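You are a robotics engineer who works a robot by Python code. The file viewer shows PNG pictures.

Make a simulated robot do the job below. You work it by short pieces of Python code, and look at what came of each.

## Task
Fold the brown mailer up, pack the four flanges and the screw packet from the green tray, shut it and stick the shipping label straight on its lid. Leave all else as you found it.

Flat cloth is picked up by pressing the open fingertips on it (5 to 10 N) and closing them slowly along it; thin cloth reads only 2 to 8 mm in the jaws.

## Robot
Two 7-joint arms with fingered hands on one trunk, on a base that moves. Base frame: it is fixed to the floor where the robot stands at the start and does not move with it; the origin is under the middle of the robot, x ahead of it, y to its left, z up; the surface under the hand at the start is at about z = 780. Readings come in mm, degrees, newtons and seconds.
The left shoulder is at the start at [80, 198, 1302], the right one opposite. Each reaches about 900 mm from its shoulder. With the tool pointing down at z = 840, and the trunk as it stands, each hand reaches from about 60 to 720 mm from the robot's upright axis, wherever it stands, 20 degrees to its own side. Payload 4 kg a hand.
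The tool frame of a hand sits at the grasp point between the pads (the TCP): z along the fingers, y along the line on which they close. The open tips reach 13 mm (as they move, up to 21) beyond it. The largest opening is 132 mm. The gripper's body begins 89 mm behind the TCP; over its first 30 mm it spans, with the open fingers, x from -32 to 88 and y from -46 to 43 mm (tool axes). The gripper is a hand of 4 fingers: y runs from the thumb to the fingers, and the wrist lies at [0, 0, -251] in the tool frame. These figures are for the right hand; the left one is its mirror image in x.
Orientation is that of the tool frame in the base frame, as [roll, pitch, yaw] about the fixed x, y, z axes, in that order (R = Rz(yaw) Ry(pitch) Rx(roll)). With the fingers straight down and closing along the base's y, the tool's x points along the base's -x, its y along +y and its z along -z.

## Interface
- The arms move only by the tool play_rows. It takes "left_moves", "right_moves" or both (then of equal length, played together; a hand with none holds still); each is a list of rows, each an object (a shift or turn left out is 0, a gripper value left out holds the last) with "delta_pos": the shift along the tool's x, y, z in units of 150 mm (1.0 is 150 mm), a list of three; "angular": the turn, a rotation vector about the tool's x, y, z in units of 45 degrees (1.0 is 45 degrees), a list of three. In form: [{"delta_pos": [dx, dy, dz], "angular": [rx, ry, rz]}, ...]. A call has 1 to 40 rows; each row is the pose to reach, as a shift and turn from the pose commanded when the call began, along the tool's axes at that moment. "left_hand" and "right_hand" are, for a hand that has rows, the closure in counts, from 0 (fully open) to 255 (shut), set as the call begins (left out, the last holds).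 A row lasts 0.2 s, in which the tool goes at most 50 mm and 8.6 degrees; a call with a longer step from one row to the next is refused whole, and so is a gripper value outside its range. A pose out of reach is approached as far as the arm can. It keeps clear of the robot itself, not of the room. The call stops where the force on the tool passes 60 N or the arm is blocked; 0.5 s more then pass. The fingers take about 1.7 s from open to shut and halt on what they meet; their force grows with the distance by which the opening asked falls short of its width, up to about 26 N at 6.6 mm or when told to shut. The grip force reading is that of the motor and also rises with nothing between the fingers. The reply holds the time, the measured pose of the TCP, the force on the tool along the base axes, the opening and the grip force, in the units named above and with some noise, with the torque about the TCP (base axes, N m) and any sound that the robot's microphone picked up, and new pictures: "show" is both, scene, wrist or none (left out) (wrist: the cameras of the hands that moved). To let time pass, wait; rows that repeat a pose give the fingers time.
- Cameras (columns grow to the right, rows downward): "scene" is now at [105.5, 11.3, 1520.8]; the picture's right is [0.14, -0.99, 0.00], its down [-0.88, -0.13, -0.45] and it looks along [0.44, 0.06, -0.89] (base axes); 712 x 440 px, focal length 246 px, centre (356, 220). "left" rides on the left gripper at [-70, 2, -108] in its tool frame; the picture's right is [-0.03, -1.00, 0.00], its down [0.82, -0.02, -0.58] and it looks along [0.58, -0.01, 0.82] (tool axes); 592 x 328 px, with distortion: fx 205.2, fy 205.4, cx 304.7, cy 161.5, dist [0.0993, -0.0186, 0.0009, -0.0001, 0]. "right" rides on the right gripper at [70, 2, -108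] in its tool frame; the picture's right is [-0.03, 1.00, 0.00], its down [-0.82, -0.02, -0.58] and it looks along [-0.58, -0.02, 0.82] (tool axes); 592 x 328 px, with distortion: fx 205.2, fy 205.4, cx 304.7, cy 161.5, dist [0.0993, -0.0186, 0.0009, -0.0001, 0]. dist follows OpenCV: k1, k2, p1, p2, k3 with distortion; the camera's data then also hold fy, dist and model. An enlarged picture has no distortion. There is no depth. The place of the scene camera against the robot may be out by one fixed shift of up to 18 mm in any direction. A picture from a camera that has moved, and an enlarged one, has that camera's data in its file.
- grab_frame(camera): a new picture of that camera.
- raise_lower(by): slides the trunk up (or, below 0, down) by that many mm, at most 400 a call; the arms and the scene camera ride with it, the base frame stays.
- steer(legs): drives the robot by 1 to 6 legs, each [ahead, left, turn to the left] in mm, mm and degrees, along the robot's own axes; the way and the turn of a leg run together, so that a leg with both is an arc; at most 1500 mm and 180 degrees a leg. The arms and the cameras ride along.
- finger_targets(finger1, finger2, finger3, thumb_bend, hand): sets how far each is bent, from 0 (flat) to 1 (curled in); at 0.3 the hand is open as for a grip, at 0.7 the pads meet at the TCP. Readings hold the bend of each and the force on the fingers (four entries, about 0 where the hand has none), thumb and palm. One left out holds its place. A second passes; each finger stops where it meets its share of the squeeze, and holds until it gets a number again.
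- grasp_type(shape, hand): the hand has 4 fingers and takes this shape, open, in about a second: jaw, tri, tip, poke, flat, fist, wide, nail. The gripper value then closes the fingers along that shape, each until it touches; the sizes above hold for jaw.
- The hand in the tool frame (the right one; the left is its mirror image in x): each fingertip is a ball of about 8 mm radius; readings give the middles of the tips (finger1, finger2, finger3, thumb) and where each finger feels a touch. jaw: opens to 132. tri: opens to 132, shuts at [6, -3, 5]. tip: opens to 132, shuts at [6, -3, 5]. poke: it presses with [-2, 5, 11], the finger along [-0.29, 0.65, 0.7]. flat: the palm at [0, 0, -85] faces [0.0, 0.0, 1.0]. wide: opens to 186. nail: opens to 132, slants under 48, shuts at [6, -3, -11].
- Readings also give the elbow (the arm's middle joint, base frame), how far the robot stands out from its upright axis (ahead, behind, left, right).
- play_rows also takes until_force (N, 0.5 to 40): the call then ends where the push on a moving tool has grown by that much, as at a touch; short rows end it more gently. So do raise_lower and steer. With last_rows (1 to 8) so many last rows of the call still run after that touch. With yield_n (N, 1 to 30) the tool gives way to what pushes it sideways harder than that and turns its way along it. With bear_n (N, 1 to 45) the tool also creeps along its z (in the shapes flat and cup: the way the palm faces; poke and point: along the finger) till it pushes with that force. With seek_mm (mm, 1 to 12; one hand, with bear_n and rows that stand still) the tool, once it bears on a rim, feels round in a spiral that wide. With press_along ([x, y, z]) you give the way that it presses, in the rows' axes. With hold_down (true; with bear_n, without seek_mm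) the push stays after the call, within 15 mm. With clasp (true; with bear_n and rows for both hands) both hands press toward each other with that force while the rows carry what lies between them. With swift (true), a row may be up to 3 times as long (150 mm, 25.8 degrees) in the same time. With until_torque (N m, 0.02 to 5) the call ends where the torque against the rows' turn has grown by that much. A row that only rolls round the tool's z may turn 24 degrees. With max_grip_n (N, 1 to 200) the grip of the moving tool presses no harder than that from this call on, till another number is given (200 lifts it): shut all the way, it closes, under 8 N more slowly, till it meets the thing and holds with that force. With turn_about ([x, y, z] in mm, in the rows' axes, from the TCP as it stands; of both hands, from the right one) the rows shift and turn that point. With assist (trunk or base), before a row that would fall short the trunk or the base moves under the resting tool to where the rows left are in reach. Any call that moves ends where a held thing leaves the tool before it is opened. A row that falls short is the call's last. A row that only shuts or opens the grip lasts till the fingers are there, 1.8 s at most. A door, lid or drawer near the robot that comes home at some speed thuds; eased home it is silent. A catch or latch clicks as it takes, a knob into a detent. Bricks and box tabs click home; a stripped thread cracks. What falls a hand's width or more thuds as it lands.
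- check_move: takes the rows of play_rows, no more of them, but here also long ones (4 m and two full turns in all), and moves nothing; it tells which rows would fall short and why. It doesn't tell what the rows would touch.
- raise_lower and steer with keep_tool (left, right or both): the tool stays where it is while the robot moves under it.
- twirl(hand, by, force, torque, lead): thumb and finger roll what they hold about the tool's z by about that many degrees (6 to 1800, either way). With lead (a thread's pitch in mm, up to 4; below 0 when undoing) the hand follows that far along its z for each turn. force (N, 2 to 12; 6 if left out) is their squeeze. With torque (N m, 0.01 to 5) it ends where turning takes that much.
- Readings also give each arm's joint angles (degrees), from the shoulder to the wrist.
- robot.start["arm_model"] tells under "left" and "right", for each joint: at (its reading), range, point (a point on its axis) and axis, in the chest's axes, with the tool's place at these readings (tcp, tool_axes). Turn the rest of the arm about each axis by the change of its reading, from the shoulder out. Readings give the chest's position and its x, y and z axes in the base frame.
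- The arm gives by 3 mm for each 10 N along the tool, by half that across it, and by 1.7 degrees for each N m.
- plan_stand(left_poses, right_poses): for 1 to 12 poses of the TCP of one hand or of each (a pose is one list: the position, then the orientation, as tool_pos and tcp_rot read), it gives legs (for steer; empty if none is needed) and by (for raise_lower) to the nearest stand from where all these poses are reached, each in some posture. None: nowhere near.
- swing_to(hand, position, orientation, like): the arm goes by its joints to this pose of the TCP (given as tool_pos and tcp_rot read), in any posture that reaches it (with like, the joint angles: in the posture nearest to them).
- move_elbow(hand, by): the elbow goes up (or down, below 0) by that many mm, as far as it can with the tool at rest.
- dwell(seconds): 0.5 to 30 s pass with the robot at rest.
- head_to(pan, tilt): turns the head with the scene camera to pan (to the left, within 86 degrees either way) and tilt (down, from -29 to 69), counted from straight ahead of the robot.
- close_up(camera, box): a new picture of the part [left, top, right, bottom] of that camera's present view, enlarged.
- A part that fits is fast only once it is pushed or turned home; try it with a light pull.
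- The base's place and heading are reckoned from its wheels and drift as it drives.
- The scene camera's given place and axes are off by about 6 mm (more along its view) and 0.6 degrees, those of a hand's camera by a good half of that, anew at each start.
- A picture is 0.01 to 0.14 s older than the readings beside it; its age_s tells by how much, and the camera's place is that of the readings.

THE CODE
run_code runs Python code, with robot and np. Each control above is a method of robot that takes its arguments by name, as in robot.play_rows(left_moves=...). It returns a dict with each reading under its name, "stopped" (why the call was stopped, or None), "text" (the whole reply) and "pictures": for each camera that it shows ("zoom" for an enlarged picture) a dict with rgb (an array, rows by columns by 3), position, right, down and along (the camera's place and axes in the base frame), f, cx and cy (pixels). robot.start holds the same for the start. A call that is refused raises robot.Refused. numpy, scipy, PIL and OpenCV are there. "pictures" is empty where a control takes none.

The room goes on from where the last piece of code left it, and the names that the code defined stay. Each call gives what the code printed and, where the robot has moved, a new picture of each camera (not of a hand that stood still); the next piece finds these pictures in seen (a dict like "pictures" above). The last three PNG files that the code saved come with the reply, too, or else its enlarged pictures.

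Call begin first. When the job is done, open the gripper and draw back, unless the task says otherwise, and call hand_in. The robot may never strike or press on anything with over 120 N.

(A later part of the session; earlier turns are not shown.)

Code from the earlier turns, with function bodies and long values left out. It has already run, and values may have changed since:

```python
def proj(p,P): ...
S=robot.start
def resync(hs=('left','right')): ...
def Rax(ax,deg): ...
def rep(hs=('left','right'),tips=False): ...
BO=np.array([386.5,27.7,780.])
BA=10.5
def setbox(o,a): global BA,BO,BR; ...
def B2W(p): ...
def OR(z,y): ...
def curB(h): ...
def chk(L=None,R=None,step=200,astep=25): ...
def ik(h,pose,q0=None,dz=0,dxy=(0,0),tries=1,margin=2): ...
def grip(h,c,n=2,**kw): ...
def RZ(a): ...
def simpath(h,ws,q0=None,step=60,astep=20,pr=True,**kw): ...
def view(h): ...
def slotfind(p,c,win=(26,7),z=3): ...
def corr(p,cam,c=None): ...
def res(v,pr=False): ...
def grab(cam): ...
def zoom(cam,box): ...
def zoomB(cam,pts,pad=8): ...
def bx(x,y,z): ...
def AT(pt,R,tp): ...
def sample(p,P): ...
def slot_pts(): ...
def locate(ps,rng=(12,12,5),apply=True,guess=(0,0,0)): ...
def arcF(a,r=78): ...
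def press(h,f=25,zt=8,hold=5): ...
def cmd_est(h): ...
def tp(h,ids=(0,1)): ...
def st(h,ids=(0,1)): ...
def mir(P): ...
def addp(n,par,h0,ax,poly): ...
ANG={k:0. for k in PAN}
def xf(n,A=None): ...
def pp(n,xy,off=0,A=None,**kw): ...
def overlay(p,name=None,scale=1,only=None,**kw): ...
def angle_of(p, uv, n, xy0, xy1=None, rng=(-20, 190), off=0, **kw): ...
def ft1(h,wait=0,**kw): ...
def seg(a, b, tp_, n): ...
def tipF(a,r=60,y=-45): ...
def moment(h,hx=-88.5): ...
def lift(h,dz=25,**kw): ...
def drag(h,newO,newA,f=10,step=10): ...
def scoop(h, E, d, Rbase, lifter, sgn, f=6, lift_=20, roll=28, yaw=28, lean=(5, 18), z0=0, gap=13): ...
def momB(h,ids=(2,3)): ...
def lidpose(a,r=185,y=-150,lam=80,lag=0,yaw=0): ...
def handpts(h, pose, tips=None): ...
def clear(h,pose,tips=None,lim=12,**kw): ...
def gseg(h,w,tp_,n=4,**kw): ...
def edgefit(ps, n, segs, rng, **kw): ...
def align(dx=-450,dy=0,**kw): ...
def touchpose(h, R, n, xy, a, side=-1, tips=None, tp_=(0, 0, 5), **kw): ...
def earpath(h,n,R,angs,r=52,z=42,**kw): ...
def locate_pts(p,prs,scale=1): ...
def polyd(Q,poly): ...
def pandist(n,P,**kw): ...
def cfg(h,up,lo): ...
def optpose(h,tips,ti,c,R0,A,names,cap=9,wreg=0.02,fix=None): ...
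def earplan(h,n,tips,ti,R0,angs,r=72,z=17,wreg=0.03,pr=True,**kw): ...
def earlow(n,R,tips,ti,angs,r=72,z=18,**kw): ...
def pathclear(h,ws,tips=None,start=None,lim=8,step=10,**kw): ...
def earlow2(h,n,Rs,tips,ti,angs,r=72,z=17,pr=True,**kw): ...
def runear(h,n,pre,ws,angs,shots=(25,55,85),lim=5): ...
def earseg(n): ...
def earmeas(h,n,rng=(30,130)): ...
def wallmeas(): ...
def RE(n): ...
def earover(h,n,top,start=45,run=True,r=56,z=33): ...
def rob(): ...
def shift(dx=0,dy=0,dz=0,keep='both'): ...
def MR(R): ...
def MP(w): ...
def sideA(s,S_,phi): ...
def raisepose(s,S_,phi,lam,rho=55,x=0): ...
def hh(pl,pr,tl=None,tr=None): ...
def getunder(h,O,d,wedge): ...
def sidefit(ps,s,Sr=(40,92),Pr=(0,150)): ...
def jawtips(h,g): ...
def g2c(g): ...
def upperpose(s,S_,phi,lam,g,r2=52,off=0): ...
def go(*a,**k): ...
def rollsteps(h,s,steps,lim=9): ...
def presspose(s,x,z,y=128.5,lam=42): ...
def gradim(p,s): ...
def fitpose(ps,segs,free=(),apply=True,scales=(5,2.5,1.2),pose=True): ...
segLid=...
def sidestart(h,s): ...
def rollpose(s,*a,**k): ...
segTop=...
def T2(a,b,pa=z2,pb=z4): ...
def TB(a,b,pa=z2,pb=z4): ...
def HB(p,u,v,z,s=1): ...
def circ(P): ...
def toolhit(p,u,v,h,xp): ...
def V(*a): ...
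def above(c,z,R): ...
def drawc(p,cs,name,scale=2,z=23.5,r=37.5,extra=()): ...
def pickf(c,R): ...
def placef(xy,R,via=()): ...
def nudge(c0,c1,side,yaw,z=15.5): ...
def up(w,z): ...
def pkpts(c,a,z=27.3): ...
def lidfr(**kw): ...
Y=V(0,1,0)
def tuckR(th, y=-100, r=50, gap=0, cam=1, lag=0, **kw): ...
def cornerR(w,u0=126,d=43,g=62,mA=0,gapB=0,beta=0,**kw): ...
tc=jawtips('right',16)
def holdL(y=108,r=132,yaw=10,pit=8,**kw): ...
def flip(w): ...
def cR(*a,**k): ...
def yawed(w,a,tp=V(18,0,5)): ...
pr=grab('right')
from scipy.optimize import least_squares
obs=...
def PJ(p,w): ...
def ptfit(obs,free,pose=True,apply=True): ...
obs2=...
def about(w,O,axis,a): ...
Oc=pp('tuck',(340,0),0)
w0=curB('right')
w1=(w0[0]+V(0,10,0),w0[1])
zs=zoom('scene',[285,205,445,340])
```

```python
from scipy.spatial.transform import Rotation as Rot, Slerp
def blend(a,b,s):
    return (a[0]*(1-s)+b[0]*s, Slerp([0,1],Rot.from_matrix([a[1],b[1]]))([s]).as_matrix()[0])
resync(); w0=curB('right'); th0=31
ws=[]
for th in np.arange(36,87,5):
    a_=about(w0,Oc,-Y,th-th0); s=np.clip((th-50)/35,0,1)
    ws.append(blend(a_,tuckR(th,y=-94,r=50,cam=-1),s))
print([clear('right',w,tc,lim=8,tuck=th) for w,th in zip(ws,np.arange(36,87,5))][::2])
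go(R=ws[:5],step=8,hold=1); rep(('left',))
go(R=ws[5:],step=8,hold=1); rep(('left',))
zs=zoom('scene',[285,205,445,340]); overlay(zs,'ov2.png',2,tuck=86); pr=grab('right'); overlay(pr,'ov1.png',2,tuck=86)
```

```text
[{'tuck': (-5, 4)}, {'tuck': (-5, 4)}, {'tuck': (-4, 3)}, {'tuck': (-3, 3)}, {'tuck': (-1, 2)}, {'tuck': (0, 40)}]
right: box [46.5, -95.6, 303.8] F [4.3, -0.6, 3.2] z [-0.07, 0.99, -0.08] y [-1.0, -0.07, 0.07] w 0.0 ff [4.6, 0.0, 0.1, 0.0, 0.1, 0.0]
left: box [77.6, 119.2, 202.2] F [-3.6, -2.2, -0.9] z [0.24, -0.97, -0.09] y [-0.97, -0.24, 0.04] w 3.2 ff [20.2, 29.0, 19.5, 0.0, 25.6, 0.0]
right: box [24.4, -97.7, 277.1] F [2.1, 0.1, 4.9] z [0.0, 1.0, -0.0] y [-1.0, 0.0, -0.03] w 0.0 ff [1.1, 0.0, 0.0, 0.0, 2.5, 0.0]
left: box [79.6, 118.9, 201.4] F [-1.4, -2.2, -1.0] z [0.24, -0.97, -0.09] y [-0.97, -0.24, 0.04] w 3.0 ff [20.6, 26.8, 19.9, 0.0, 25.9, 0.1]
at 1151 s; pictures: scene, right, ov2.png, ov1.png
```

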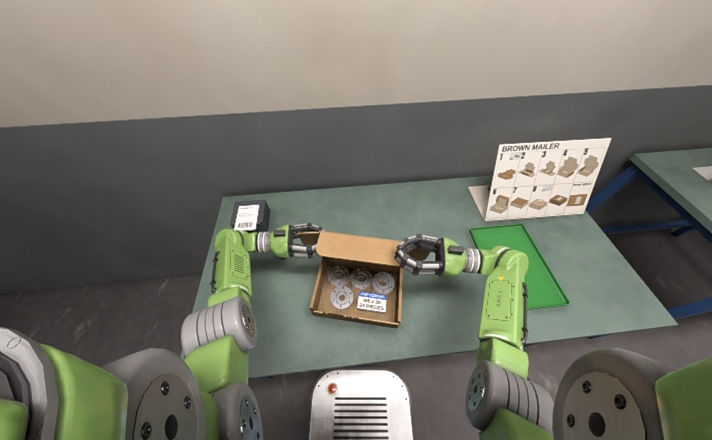

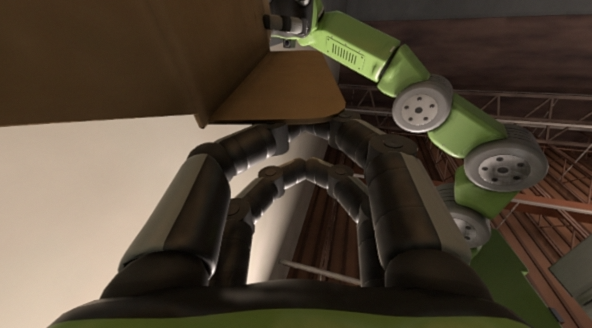

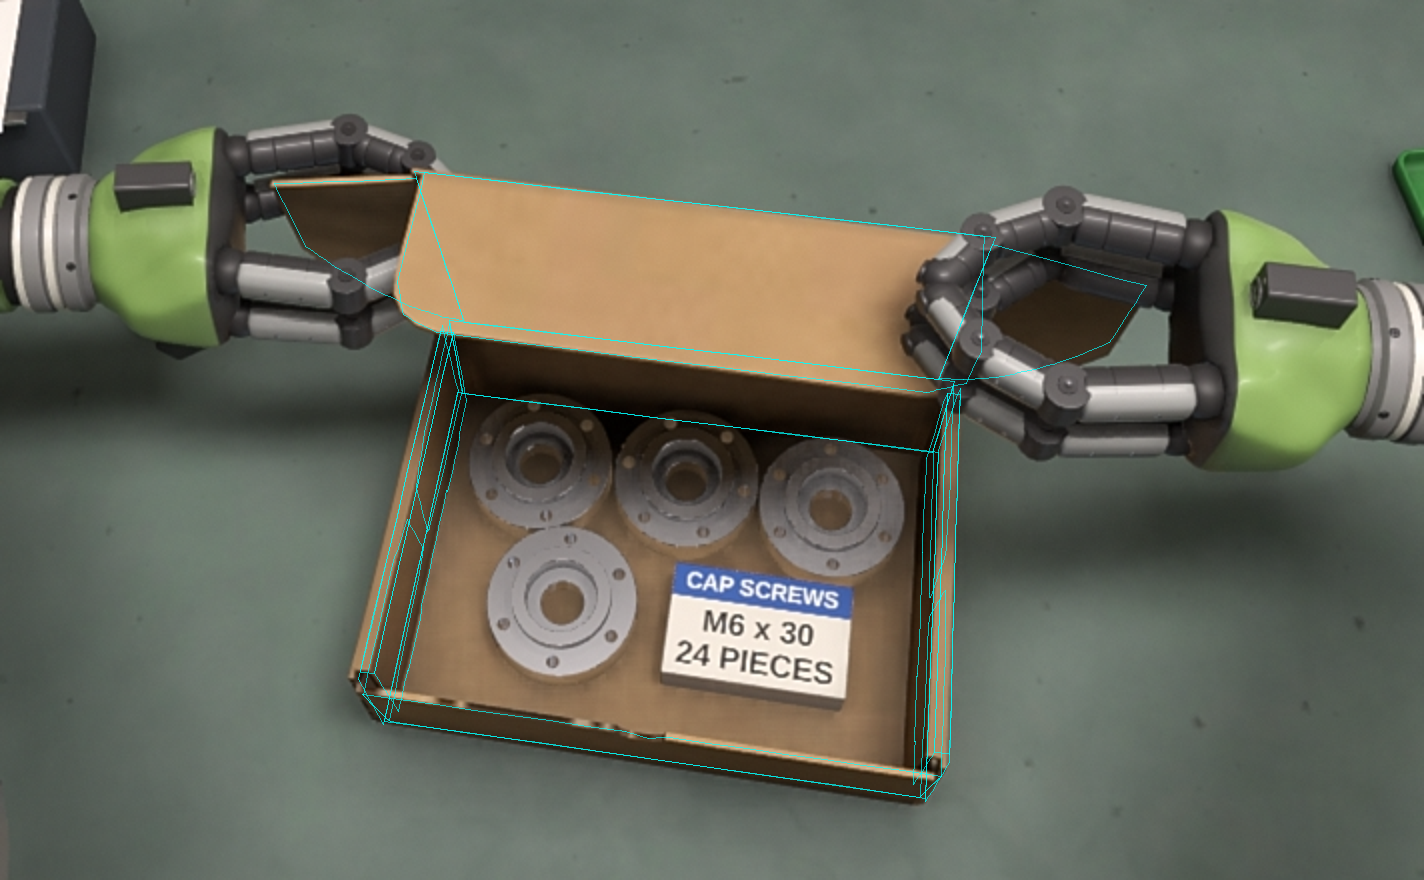

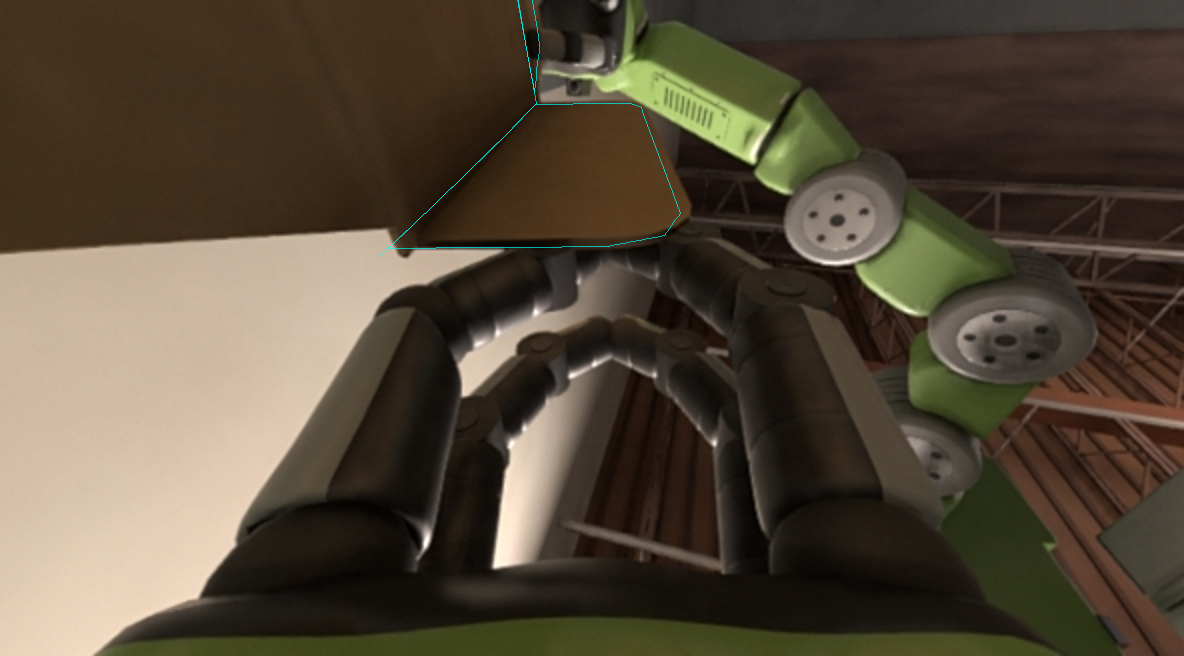

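```python
resync()
go(R=[tuckR(t,y=-94,cam=-1) for t in (92,98,105)],step=8,hold=1); rep(('left',))
go(R=[tuckR(t,y=-94,cam=-1) for t in (95,85,75,65)]+[tuckR(60,y=-94,gap=10,cam=-1)],step=8,hold=1)
pr=grab('right'); zs=zoom('scene',[285,205,445,340])
segTuck=[('tuck',(412,-90),(412,90)),('tuck',(345,117.5),(392,117.5)),('tuck',(345,-117.5),(392,-117.5))]
overlay(pr,'ov1.png',2,tuck=75); overlay(zs,'ov2.png',2,tuck=75)
```

```text
right: box [19.7, -99.1, 261.0] F [0.3, 1.7, 5.1] z [0.0, 1.0, 0.01] y [-0.93, 0.0, -0.36] w 0.0 ff [0.4, 0.0, 0.0, 0.0, 2.8, 0.1]
left: box [80.8, 119.3, 200.8] F [1.5, -2.9, 0.8] z [0.24, -0.97, -0.09] y [-0.97, -0.25, 0.05] w 3.1 ff [20.7, 25.7, 20.9, 0.0, 26.5, 0.1]
right: box [46.6, -99.7, 307.3] F [1.1, -0.3, 0.0] z [-0.0, 1.0, 0.0] y [-0.91, -0.0, 0.41] w 0.0 ff [0.1, 0.0, 0.0, 0.0, 0.0, 0.0]
at 1155 s; pictures: scene, right, ov1.png, ov2.png
```

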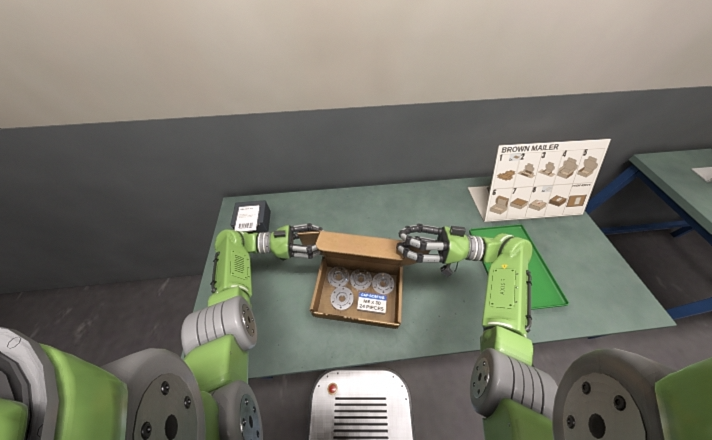

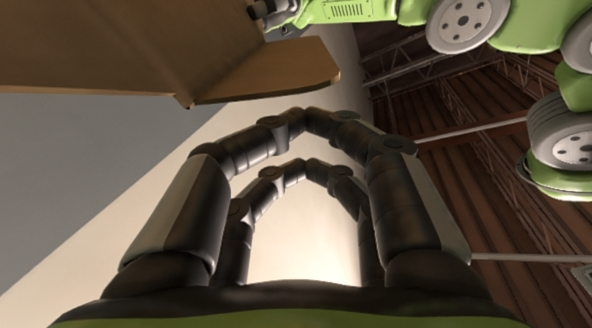

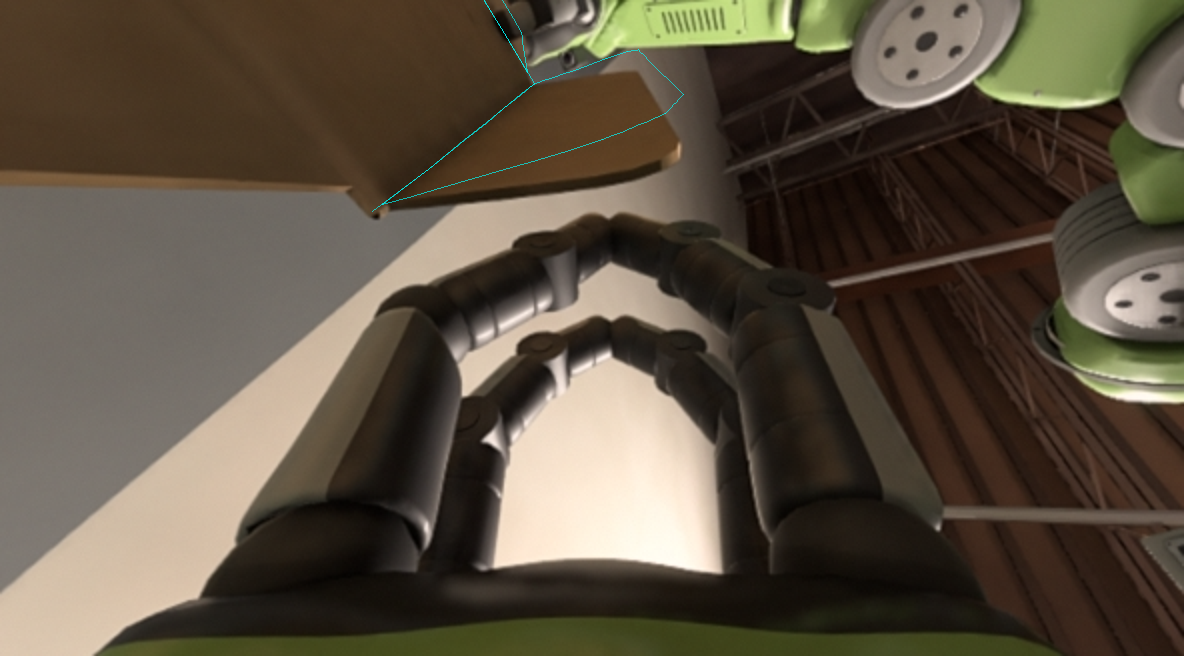

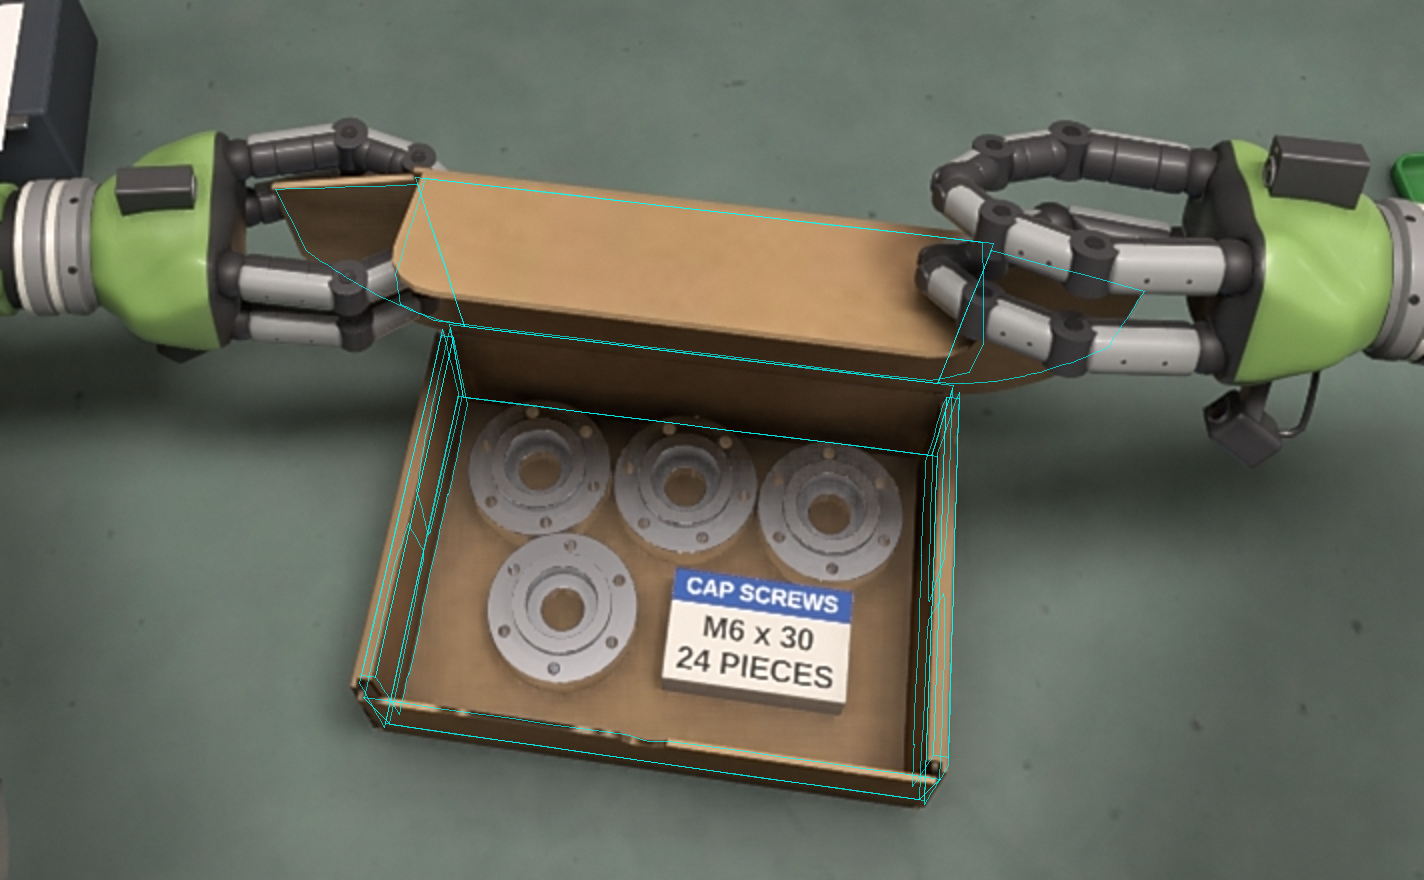

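```python
ANG['tuck']=66; ANG['wL']=0
fitpose([zs],segTop,apply=True,scales=(3,2,1.2)); fitpose([zs,pr],segLid[3:]+segTuck,free=('lid','tuck'),pose=False,apply=True); resync(); print(ANG['lid'],ANG['tuck'])
def wingR(w,u0=112,d=56,gap=0,yaw=-15,**kw):
    o,u,n=lidfr(**kw); P=pp('wR',(167+u0,-122-d),-9.7-gap,wR=w,**kw)
    R=Rax(u,yaw)@np.c_[n,np.cross(Y,n),Y]
    return AT(P,R,V(18,0,5))
ws=[tuckR(55,y=-150,gap=15,cam=-1),(V(90,-240,280),wingR(0)[1]),wingR(0,d=105,gap=22),wingR(0,gap=14)]
print([w[0].round(0) for w in ws]); pathclear('right',ws,tc,lim=20)
for w in (0,30,60,90,104): print(w,clear('right',wingR(w),tc,lim=15,wR=w))
chk(R=ws+[wingR(w) for w in (0,30,60,90,104)],step=60)
```

```text
fit [-2.4  1.9 -0.1] {} 10.83
fit [0. 0. 0.] {'lid': np.float64(8.4), 'tuck': np.float64(65.2)} 20.27
8.38277472896755 65.19605818635726
[array([  57., -155.,  314.]), array([  90., -240.,  280.]), array([ 132., -236.,  195.]), array([ 124., -187.,  195.])]
  clearance: {'lid': (19, 0, 41), 'tuck': (13, 0, 39), 'wR': (10, 3, 40)}
0 {'wR': (-4, 39)}
30 {'wR': (0, 36)}
60 {'wR': (0, 36)}
90 {'wR': (0, 36)}
104 {'lid': (13, 12), 'wR': (0, 36)}
every row is in reach
right fingertips at the last pose, as now bent (base frame): [[406.0, -54.0, 973.0], [440.0, -65.0, 976.0], [441.0, -65.0, 967.0], [405.0, -55.0, 964.0]]
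at 1155 s; pictures: scene
```

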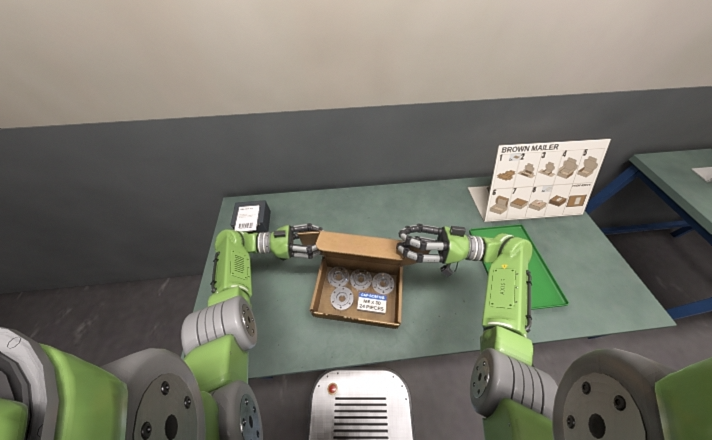

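```python
go(R=ws[:3],step=25); resync(); go(R=ws[3:],step=15); resync()
go(R=[wingR(w) for w in (0,10,20)],step=6,hold=1); rep(('left',))
go(R=[wingR(w) for w in (28,35)],step=6,hold=1); rep(('left',))
zs=zoom('scene',[285,205,445,340]); overlay(zs,'ov2.png',2,wR=35)
```

```text
right: box [128.6, -236.2, 195.2] F [0.0, 0.7, 1.0] z [0.26, 0.97, 0.03] y [-0.08, -0.0, 1.0] w 0.0 ff [0.1, 0.0, 0.0, 0.0, 0.0, 0.1]
right: box [124.4, -188.0, 194.4] F [-1.1, -0.6, -0.3] z [0.26, 0.97, 0.02] y [-0.08, 0.0, 1.0] w 0.0 ff [0.0, 0.0, 0.0, 0.0, 0.0, 0.0]
right: box [90.2, -187.8, 191.6] F [2.2, -1.4, 1.3] z [0.26, 0.97, 0.02] y [-0.09, 0.01, 1.0] w 0.0 ff [0.8, 0.1, 0.1, 0.1, 0.0, 0.0]
left: box [82.5, 118.1, 201.2] F [-0.3, 1.2, 1.9] z [0.24, -0.97, -0.09] y [-0.97, -0.25, 0.05] w 3.2 ff [22.2, 26.3, 21.8, 0.0, 26.4, 0.0]
right: box [76.2, -183.4, 191.1] F [3.0, -0.6, 0.0] z [0.26, 0.96, 0.02] y [-0.09, 0.01, 1.0] w 0.0 ff [0.0, 0.0, 0.0, 0.0, 0.0, 0.0]
left: box [82.4, 118.1, 201.2] F [-0.8, 0.0, 2.2] z [0.24, -0.97, -0.09] y [-0.97, -0.25, 0.05] w 3.2 ff [22.5, 26.5, 21.7, 0.0, 26.3, 0.0]
at 1163 s; pictures: scene, right, ov2.png
```

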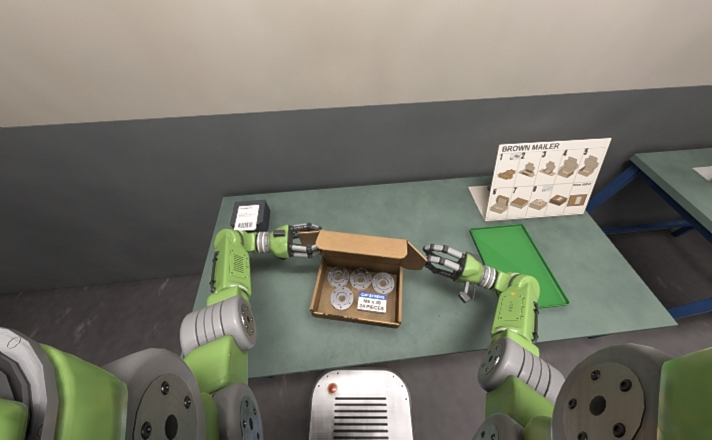

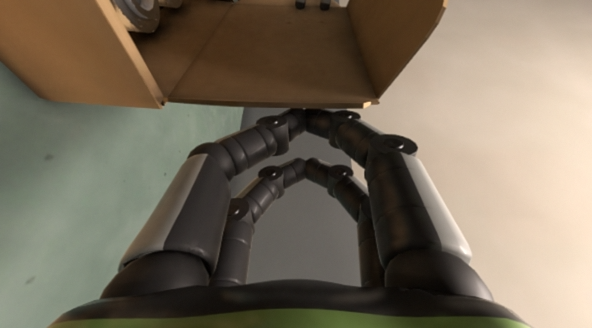

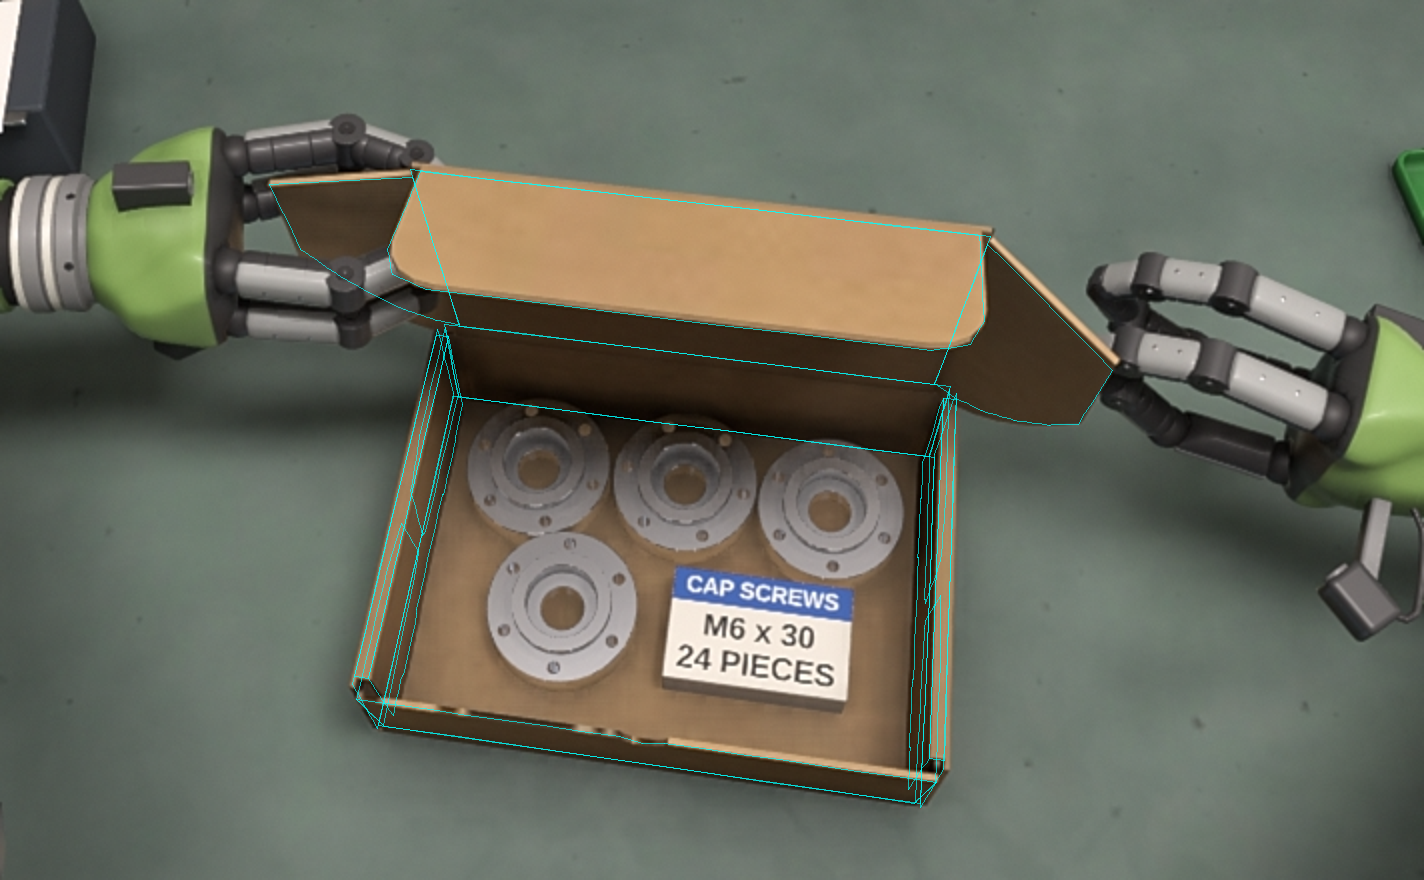

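```python
go(R=[wingR(w) for w in (45,55,65,75)],step=7,hold=1)
go(R=[wingR(w,d=54) for w in (85,95,104)],step=7,hold=1); rep(('left',))
zs=zoom('scene',[285,205,445,340]); overlay(zs,'ov1.png',2,wR=104)
go(R=[wingR(w) for w in (90,75,60)]+[wingR(55,gap=15)],step=10,hold=1)
zs=zoom('scene',[285,205,445,340]); overlay(zs,'ov2.png',2,wR=65)
```

```text
right: box [49.3, -155.0, 188.1] F [0.5, -1.6, -0.3] z [0.26, 0.97, 0.02] y [-0.09, 0.01, 1.0] w 0.0 ff [0.0, 0.0, 0.0, 0.0, 0.0, 0.0]
right: box [46.3, -128.6, 188.6] F [-0.7, -1.0, -0.8] z [0.26, 0.97, 0.02] y [-0.09, 0.01, 1.0] w 0.0 ff [0.1, 0.0, 0.0, 0.0, 0.1, 0.0]
left: box [83.0, 118.0, 201.2] F [1.1, 0.7, 2.3] z [0.24, -0.97, -0.1] y [-0.97, -0.25, 0.05] w 3.1 ff [22.3, 25.2, 22.7, 0.0, 26.2, 0.0]
right: box [70.0, -183.9, 190.4] F [0.3, 0.1, 0.0] z [0.26, 0.97, 0.02] y [-0.09, 0.01, 1.0] w 0.0 ff [0.1, 0.0, 0.1, 0.0, 0.1, 0.0]
at 1169 s; pictures: scene, right, ov1.png, ov2.png
```

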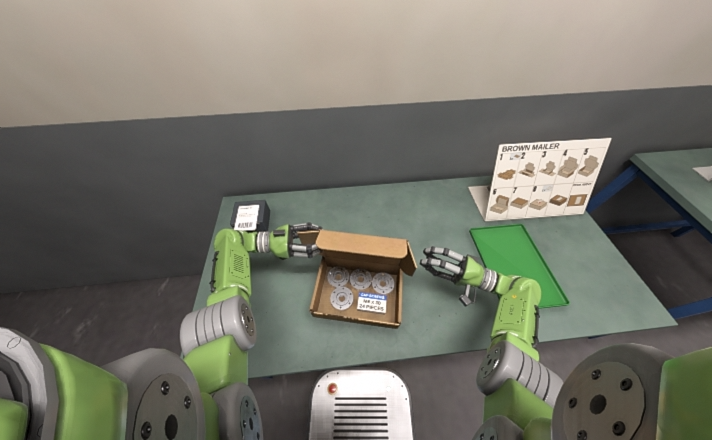

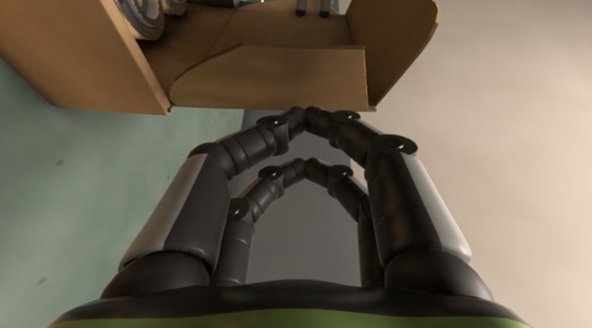

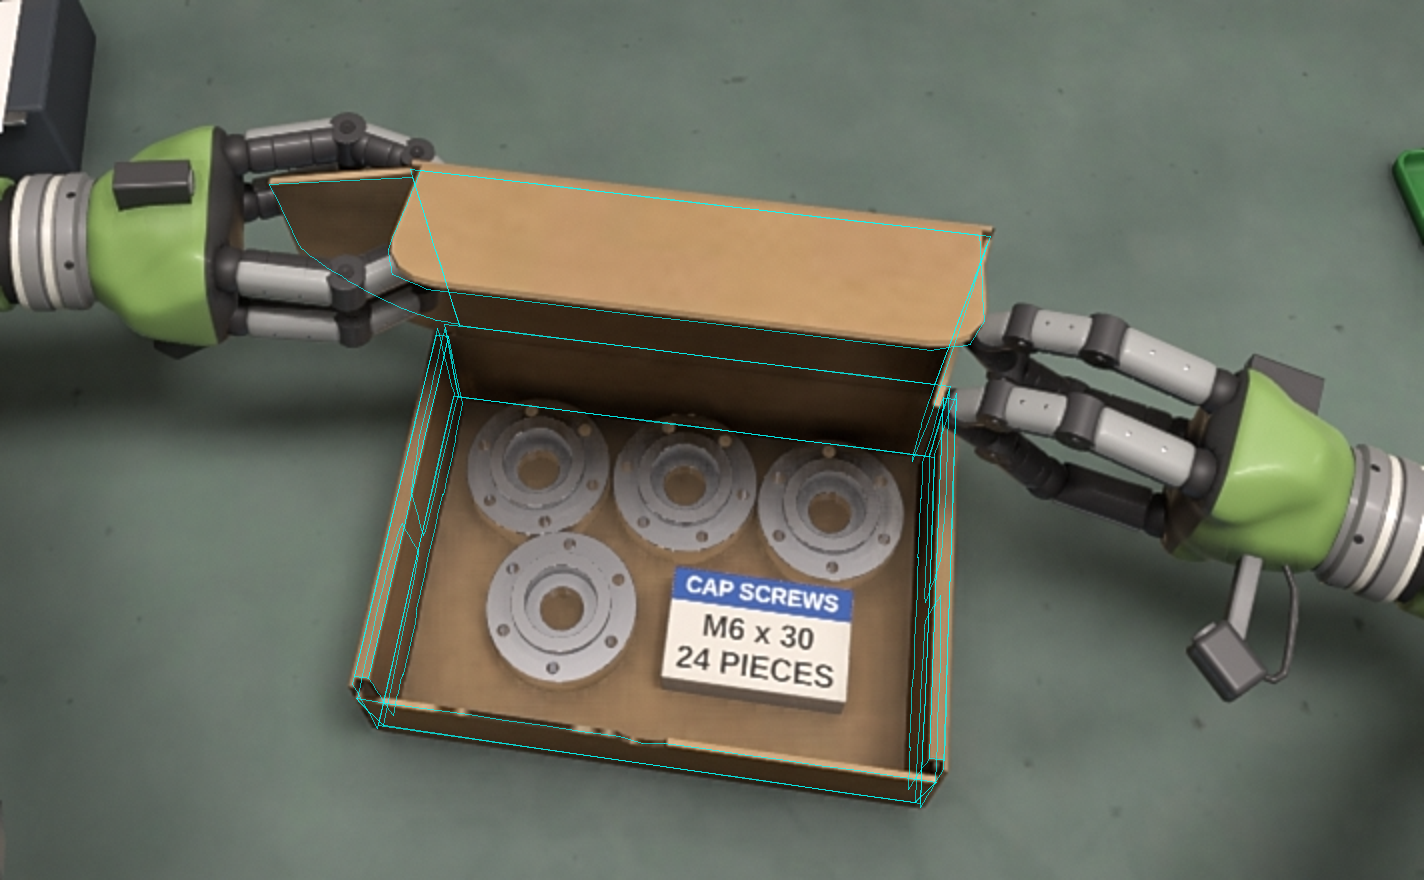

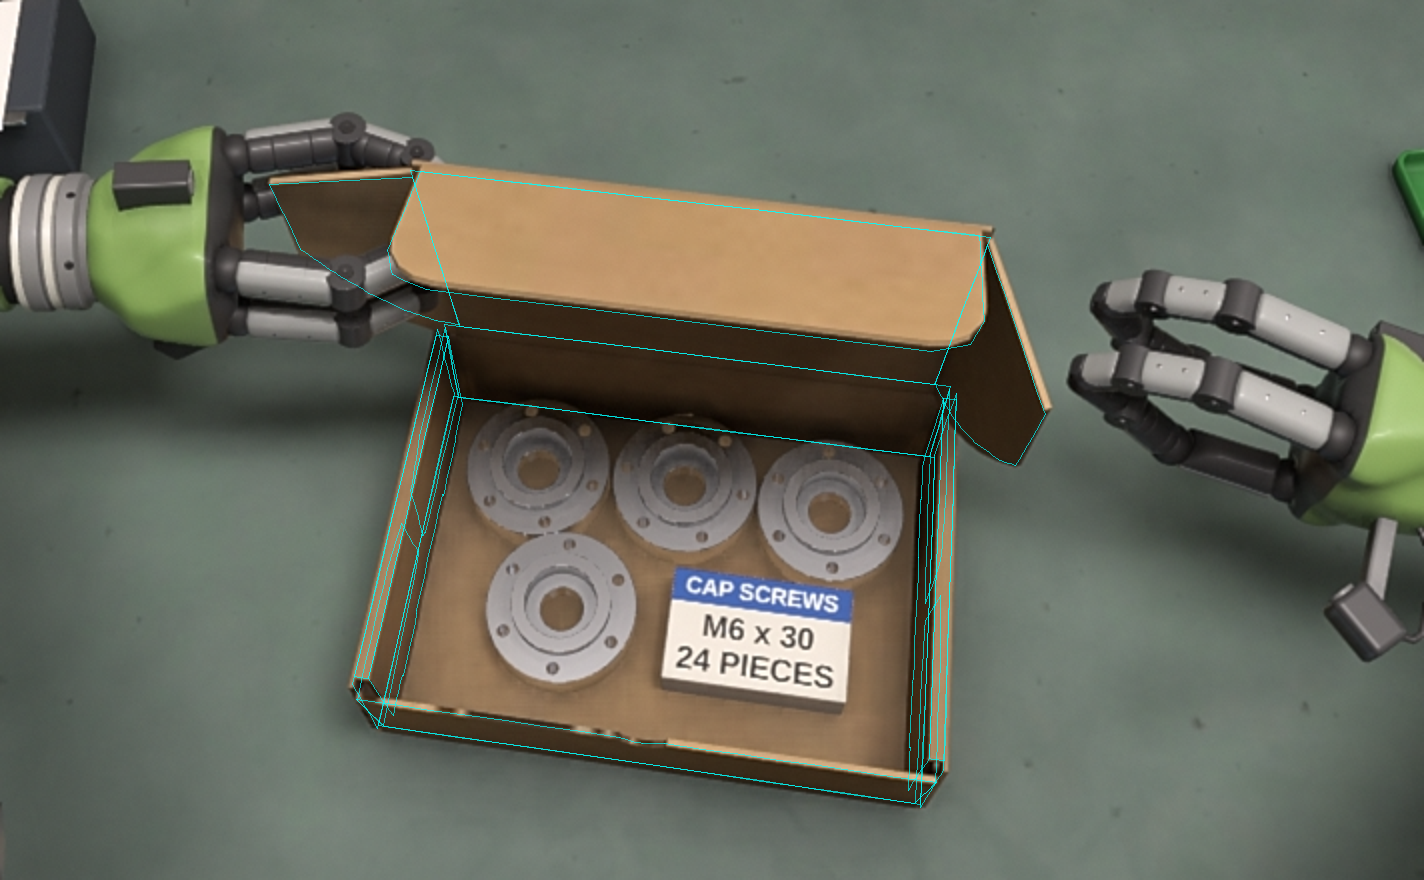

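```python
ANG['wR']=65; resync()
def tuckpinch(back=0,gam=30,r=46,y=-55,**kw):
    o=pp('tuck',(340,0),0,**kw); t=pp('tuck',(341,0),0,**kw)-o; nt=pp('tuck',(340,0),1,**kw)-o
    g=np.radians(gam); tz=Y*np.cos(g)-t*np.sin(g); R=OR(tz,-nt)
    return AT(o+r*t+y*Y-back*tz,R,V(0,0,5))
print(curB('right')[1].round(2)); print(tuckpinch()[0].round(0),tuckpinch()[1].round(2))
t50=jawtips('right',50)
ws=[(V(40,-225,215),curB('right')[1]),tuckpinch(150),tuckpinch(80),tuckpinch(0)]
pathclear('right',ws,t50,lim=15); print(clear('right',ws[-1],jawtips('right',19),lim=15),hh(curB('left'),ws[-1]))
simpath('right',ws); chk(R=ws,step=40)
```

```text
[[-1.  -0.1  0.3]
 [ 0.3  0.   1. ]
 [-0.1  1.   0. ]]
[ 33. -59. 269.] [[-0.8  0.3  0.5]
 [ 0.5 -0.   0.9]
 [ 0.3  0.9 -0.2]]
  clearance: {'tuck': (15, 3, 12)}
{'tuck': (-1, 12)} 159
   right [40.0, -225.0, 215.0] err 0.0 [  48.  -25.   70.   23.  142. -150.  -57.]
   right [-37.3, -189.2, 294.4] err 0.0 [  58.  -64.   69.   86.  138. -146.  -17.]
   right [-4.4, -128.6, 282.4] err 0.0 [  38.  -62.   61.   91.  117. -113.  -36.]
   right [33.2, -59.3, 268.8] err 0.0 [ 16. -57.  58.  89. 103. -83. -45.]
right hand would fall short: row 7, 8, 9 (row 7: the arm would meet the robot's body; short by 35.0 mm and 0.0 degrees; another posture of the arm reaches the last pose; with assist the robot looks for a place from which the rows are in reach)
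right fingertips at the last pose, as now bent (base frame): [[402.0, 18.0, 1059.0], [431.0, -1.0, 1049.0], [428.0, -1.0, 1040.0], [398.0, 17.0, 1051.0]]
at 1169 s; pictures: scene
```

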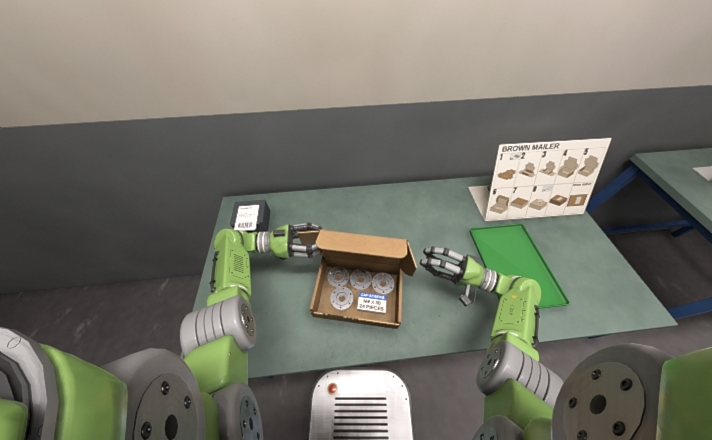

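```python
print(rob())
print(ik('left',curB('left'))[0])
align(-420,0,keep_tool='both'); resync(); rep(); print(rob(),S['left_joint angles'],S['right_joint angles'])
zs=zoom('scene',[270,205,440,340]); pr=grab('right'); fitpose([zs,pr],segTop,apply=True,scales=(5,2.5,1.2)); fitpose([zs,pr],segLid[3:]+segTuck,free=('lid','tuck'),pose=False,apply=True); resync()
overlay(zs,'ov2.png',2)
ws=[(V(40,-225,215),curB('right')[1]),tuckpinch(140,gam=22,r=48),tuckpinch(80,gam=22,r=48),tuckpinch(0,gam=22,r=48)]
pathclear('right',ws,t50,lim=15); print(clear('right',ws[-1],jawtips('right',19),lim=20))
simpath('right',ws); chk(R=ws,step=40)
```

```text
([-390.7, -64.0], np.float64(7.7), 1387)
1.2242741853190256e-05
None  [-414.7, 3.2, 0.0] 0.2
left: box [81.6, 119.1, 202.0] F [1.2, -0.4, 2.9] z [0.24, -0.96, -0.1] y [-0.97, -0.25, 0.05] w 3.1 ff [21.6, 25.1, 23.1, 0.0, 25.2, 0.1]
right: box [70.5, -181.0, 190.1] F [0.2, 1.2, 1.1] z [0.26, 0.97, 0.02] y [-0.09, 0.0, 1.0] w 0.0 ff [0.0, 0.0, 0.1, 0.1, 0.0, 0.0]
([-414.7, 3.2], np.float64(0.2), 1387) [24.2, -12.1, 59.2, 25.3, 123.1, -121.2, -154.3] [34.3, 0.8, 46.2, 17.2, 134.5, -137.1, -69.9]
fit [-0.5  1.4  0.4] {} 12.86
fit [0. 0. 0.] {'lid': np.float64(7.4), 'tuck': np.float64(64.3)} 22.44
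  clearance: {'wR': (13, 3, 31), 'tuck': (15, 3, 24)}
{'tuck': (-1, 24)}
   right [40.0, -225.0, 215.0] err 0.0 [  41.   -3.   56.   12.  142. -151.  -59.]
   right [-13.4, -189.4, 290.4] err 0.0 [  44.  -45.   93.   34.  137. -146.  -23.]
   right [7.5, -133.8, 282.1] err 0.0 [  34.  -49.   90.   41.  125. -128.  -34.]
   right [35.3, -59.6, 271.0] err 0.0 [  19.  -49.   86.   45.  116. -106.  -44.]
every row is in reach
right fingertips at the last pose, as now bent (base frame): [[403.0, 17.0, 1062.0], [434.0, 3.0, 1050.0], [431.0, 3.0, 1041.0], [399.0, 16.0, 1054.0]]
at 1171 s; pictures: scene, ov2.png
```

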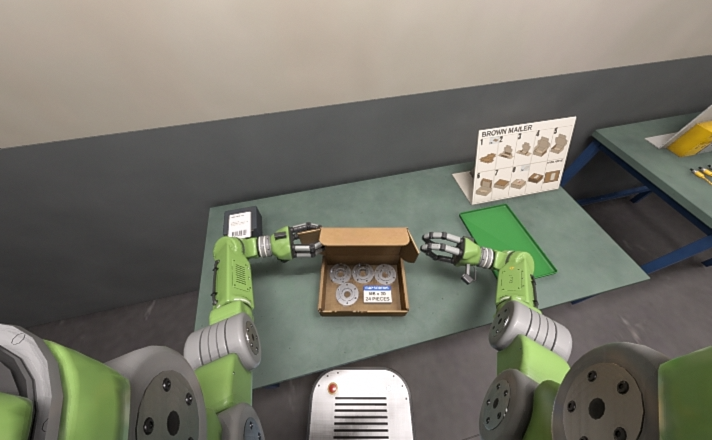

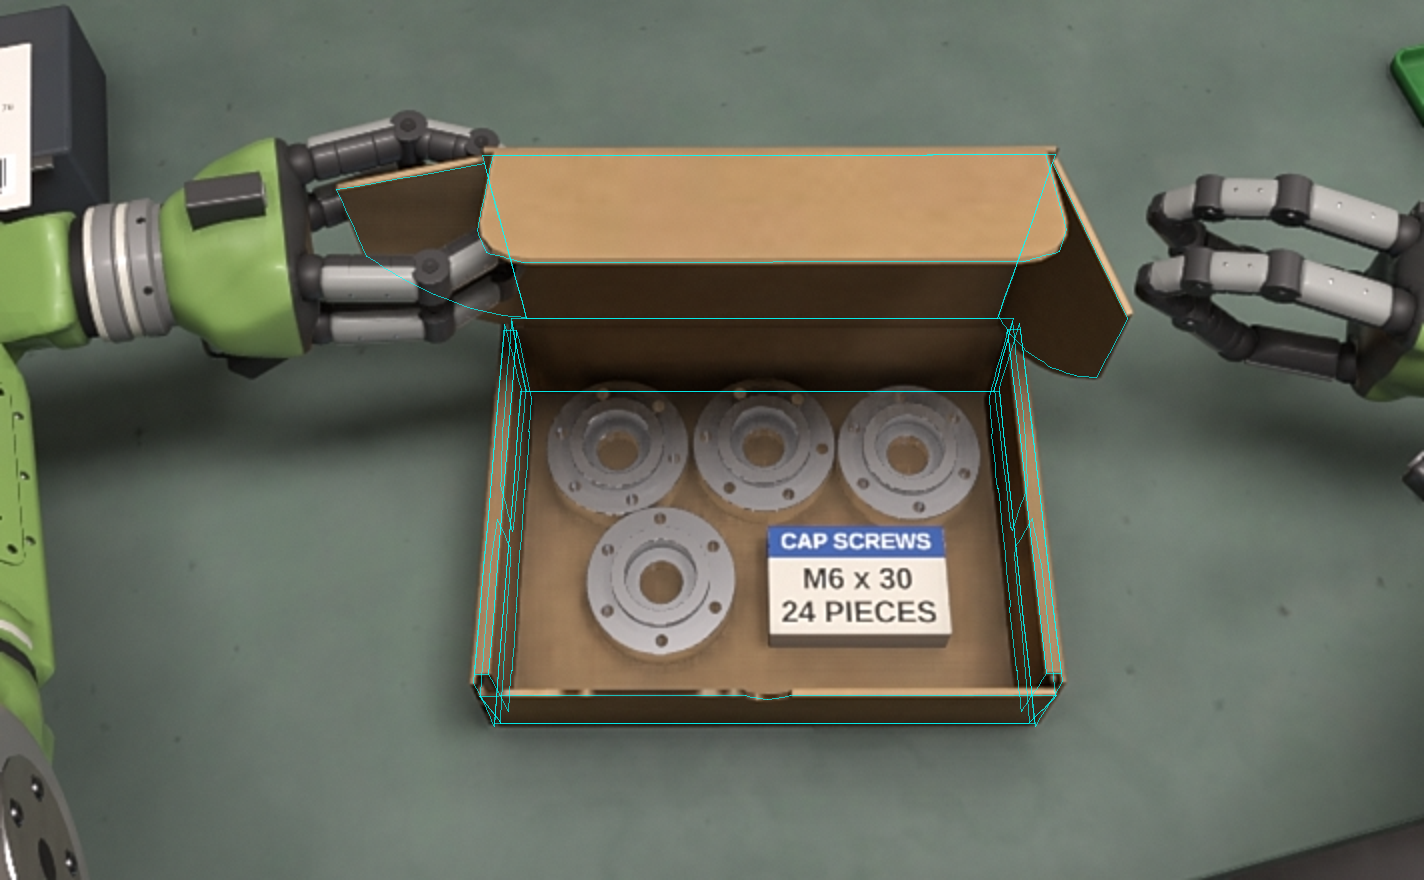

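```python
kw=dict(gam=19,r=46,y=-56)
ws=[(V(50,-225,215),curB('right')[1]),tuckpinch(110,**kw),tuckpinch(75,**kw),tuckpinch(0,**kw)]
ws[1]=(ws[1][0]+V(15,-15,0),ws[1][1])
pathclear('right',ws,t50,lim=15)
go(R=ws[:2],rh=g2c(50),step=20); resync(); print(S['right_joint angles'])
go(R=ws[2:3],step=12,quiet=True); resync()
r=go(R=ws[3:],step=10,until_force=3); print(ws[3][0],S['right_joint angles'])
pr=grab('right'); overlay(pr,'ov1.png',2)
```

```text
clearance: {'wR': (7, 3, 31), 'tuck': (15, 3, 24)}
right: box [17.9, -179.9, 282.7] F [0.2, -0.5, -0.5] z [0.3, 0.94, -0.13] y [0.38, 0.01, 0.93] w 34.1 ff [0.0, 0.0, 0.0, 0.0, 0.0, 0.0]
[38.7, -34.6, 86.7, 29.7, 133.9, -141.1, -25.9]
  >> None | the right upper arm leant on something, up to 42 N | hardest press of base, trunk or arm so far: 42 N
right: box [39.5, -60.3, 270.6] F [0.7, -0.0, 0.5] z [0.3, 0.95, -0.12] y [0.37, -0.0, 0.93] w 34.1 ff [0.0, 0.1, 0.0, 0.0, 0.1, 0.0]
[ 37.4 -60.7 270.1] [19.2, -43.7, 82.7, 43.9, 119.0, -110.5, -41.0]
at 1178 s; hardest press of base, trunk or arm so far: 42 N; pictures: scene, right, ov1.png
```

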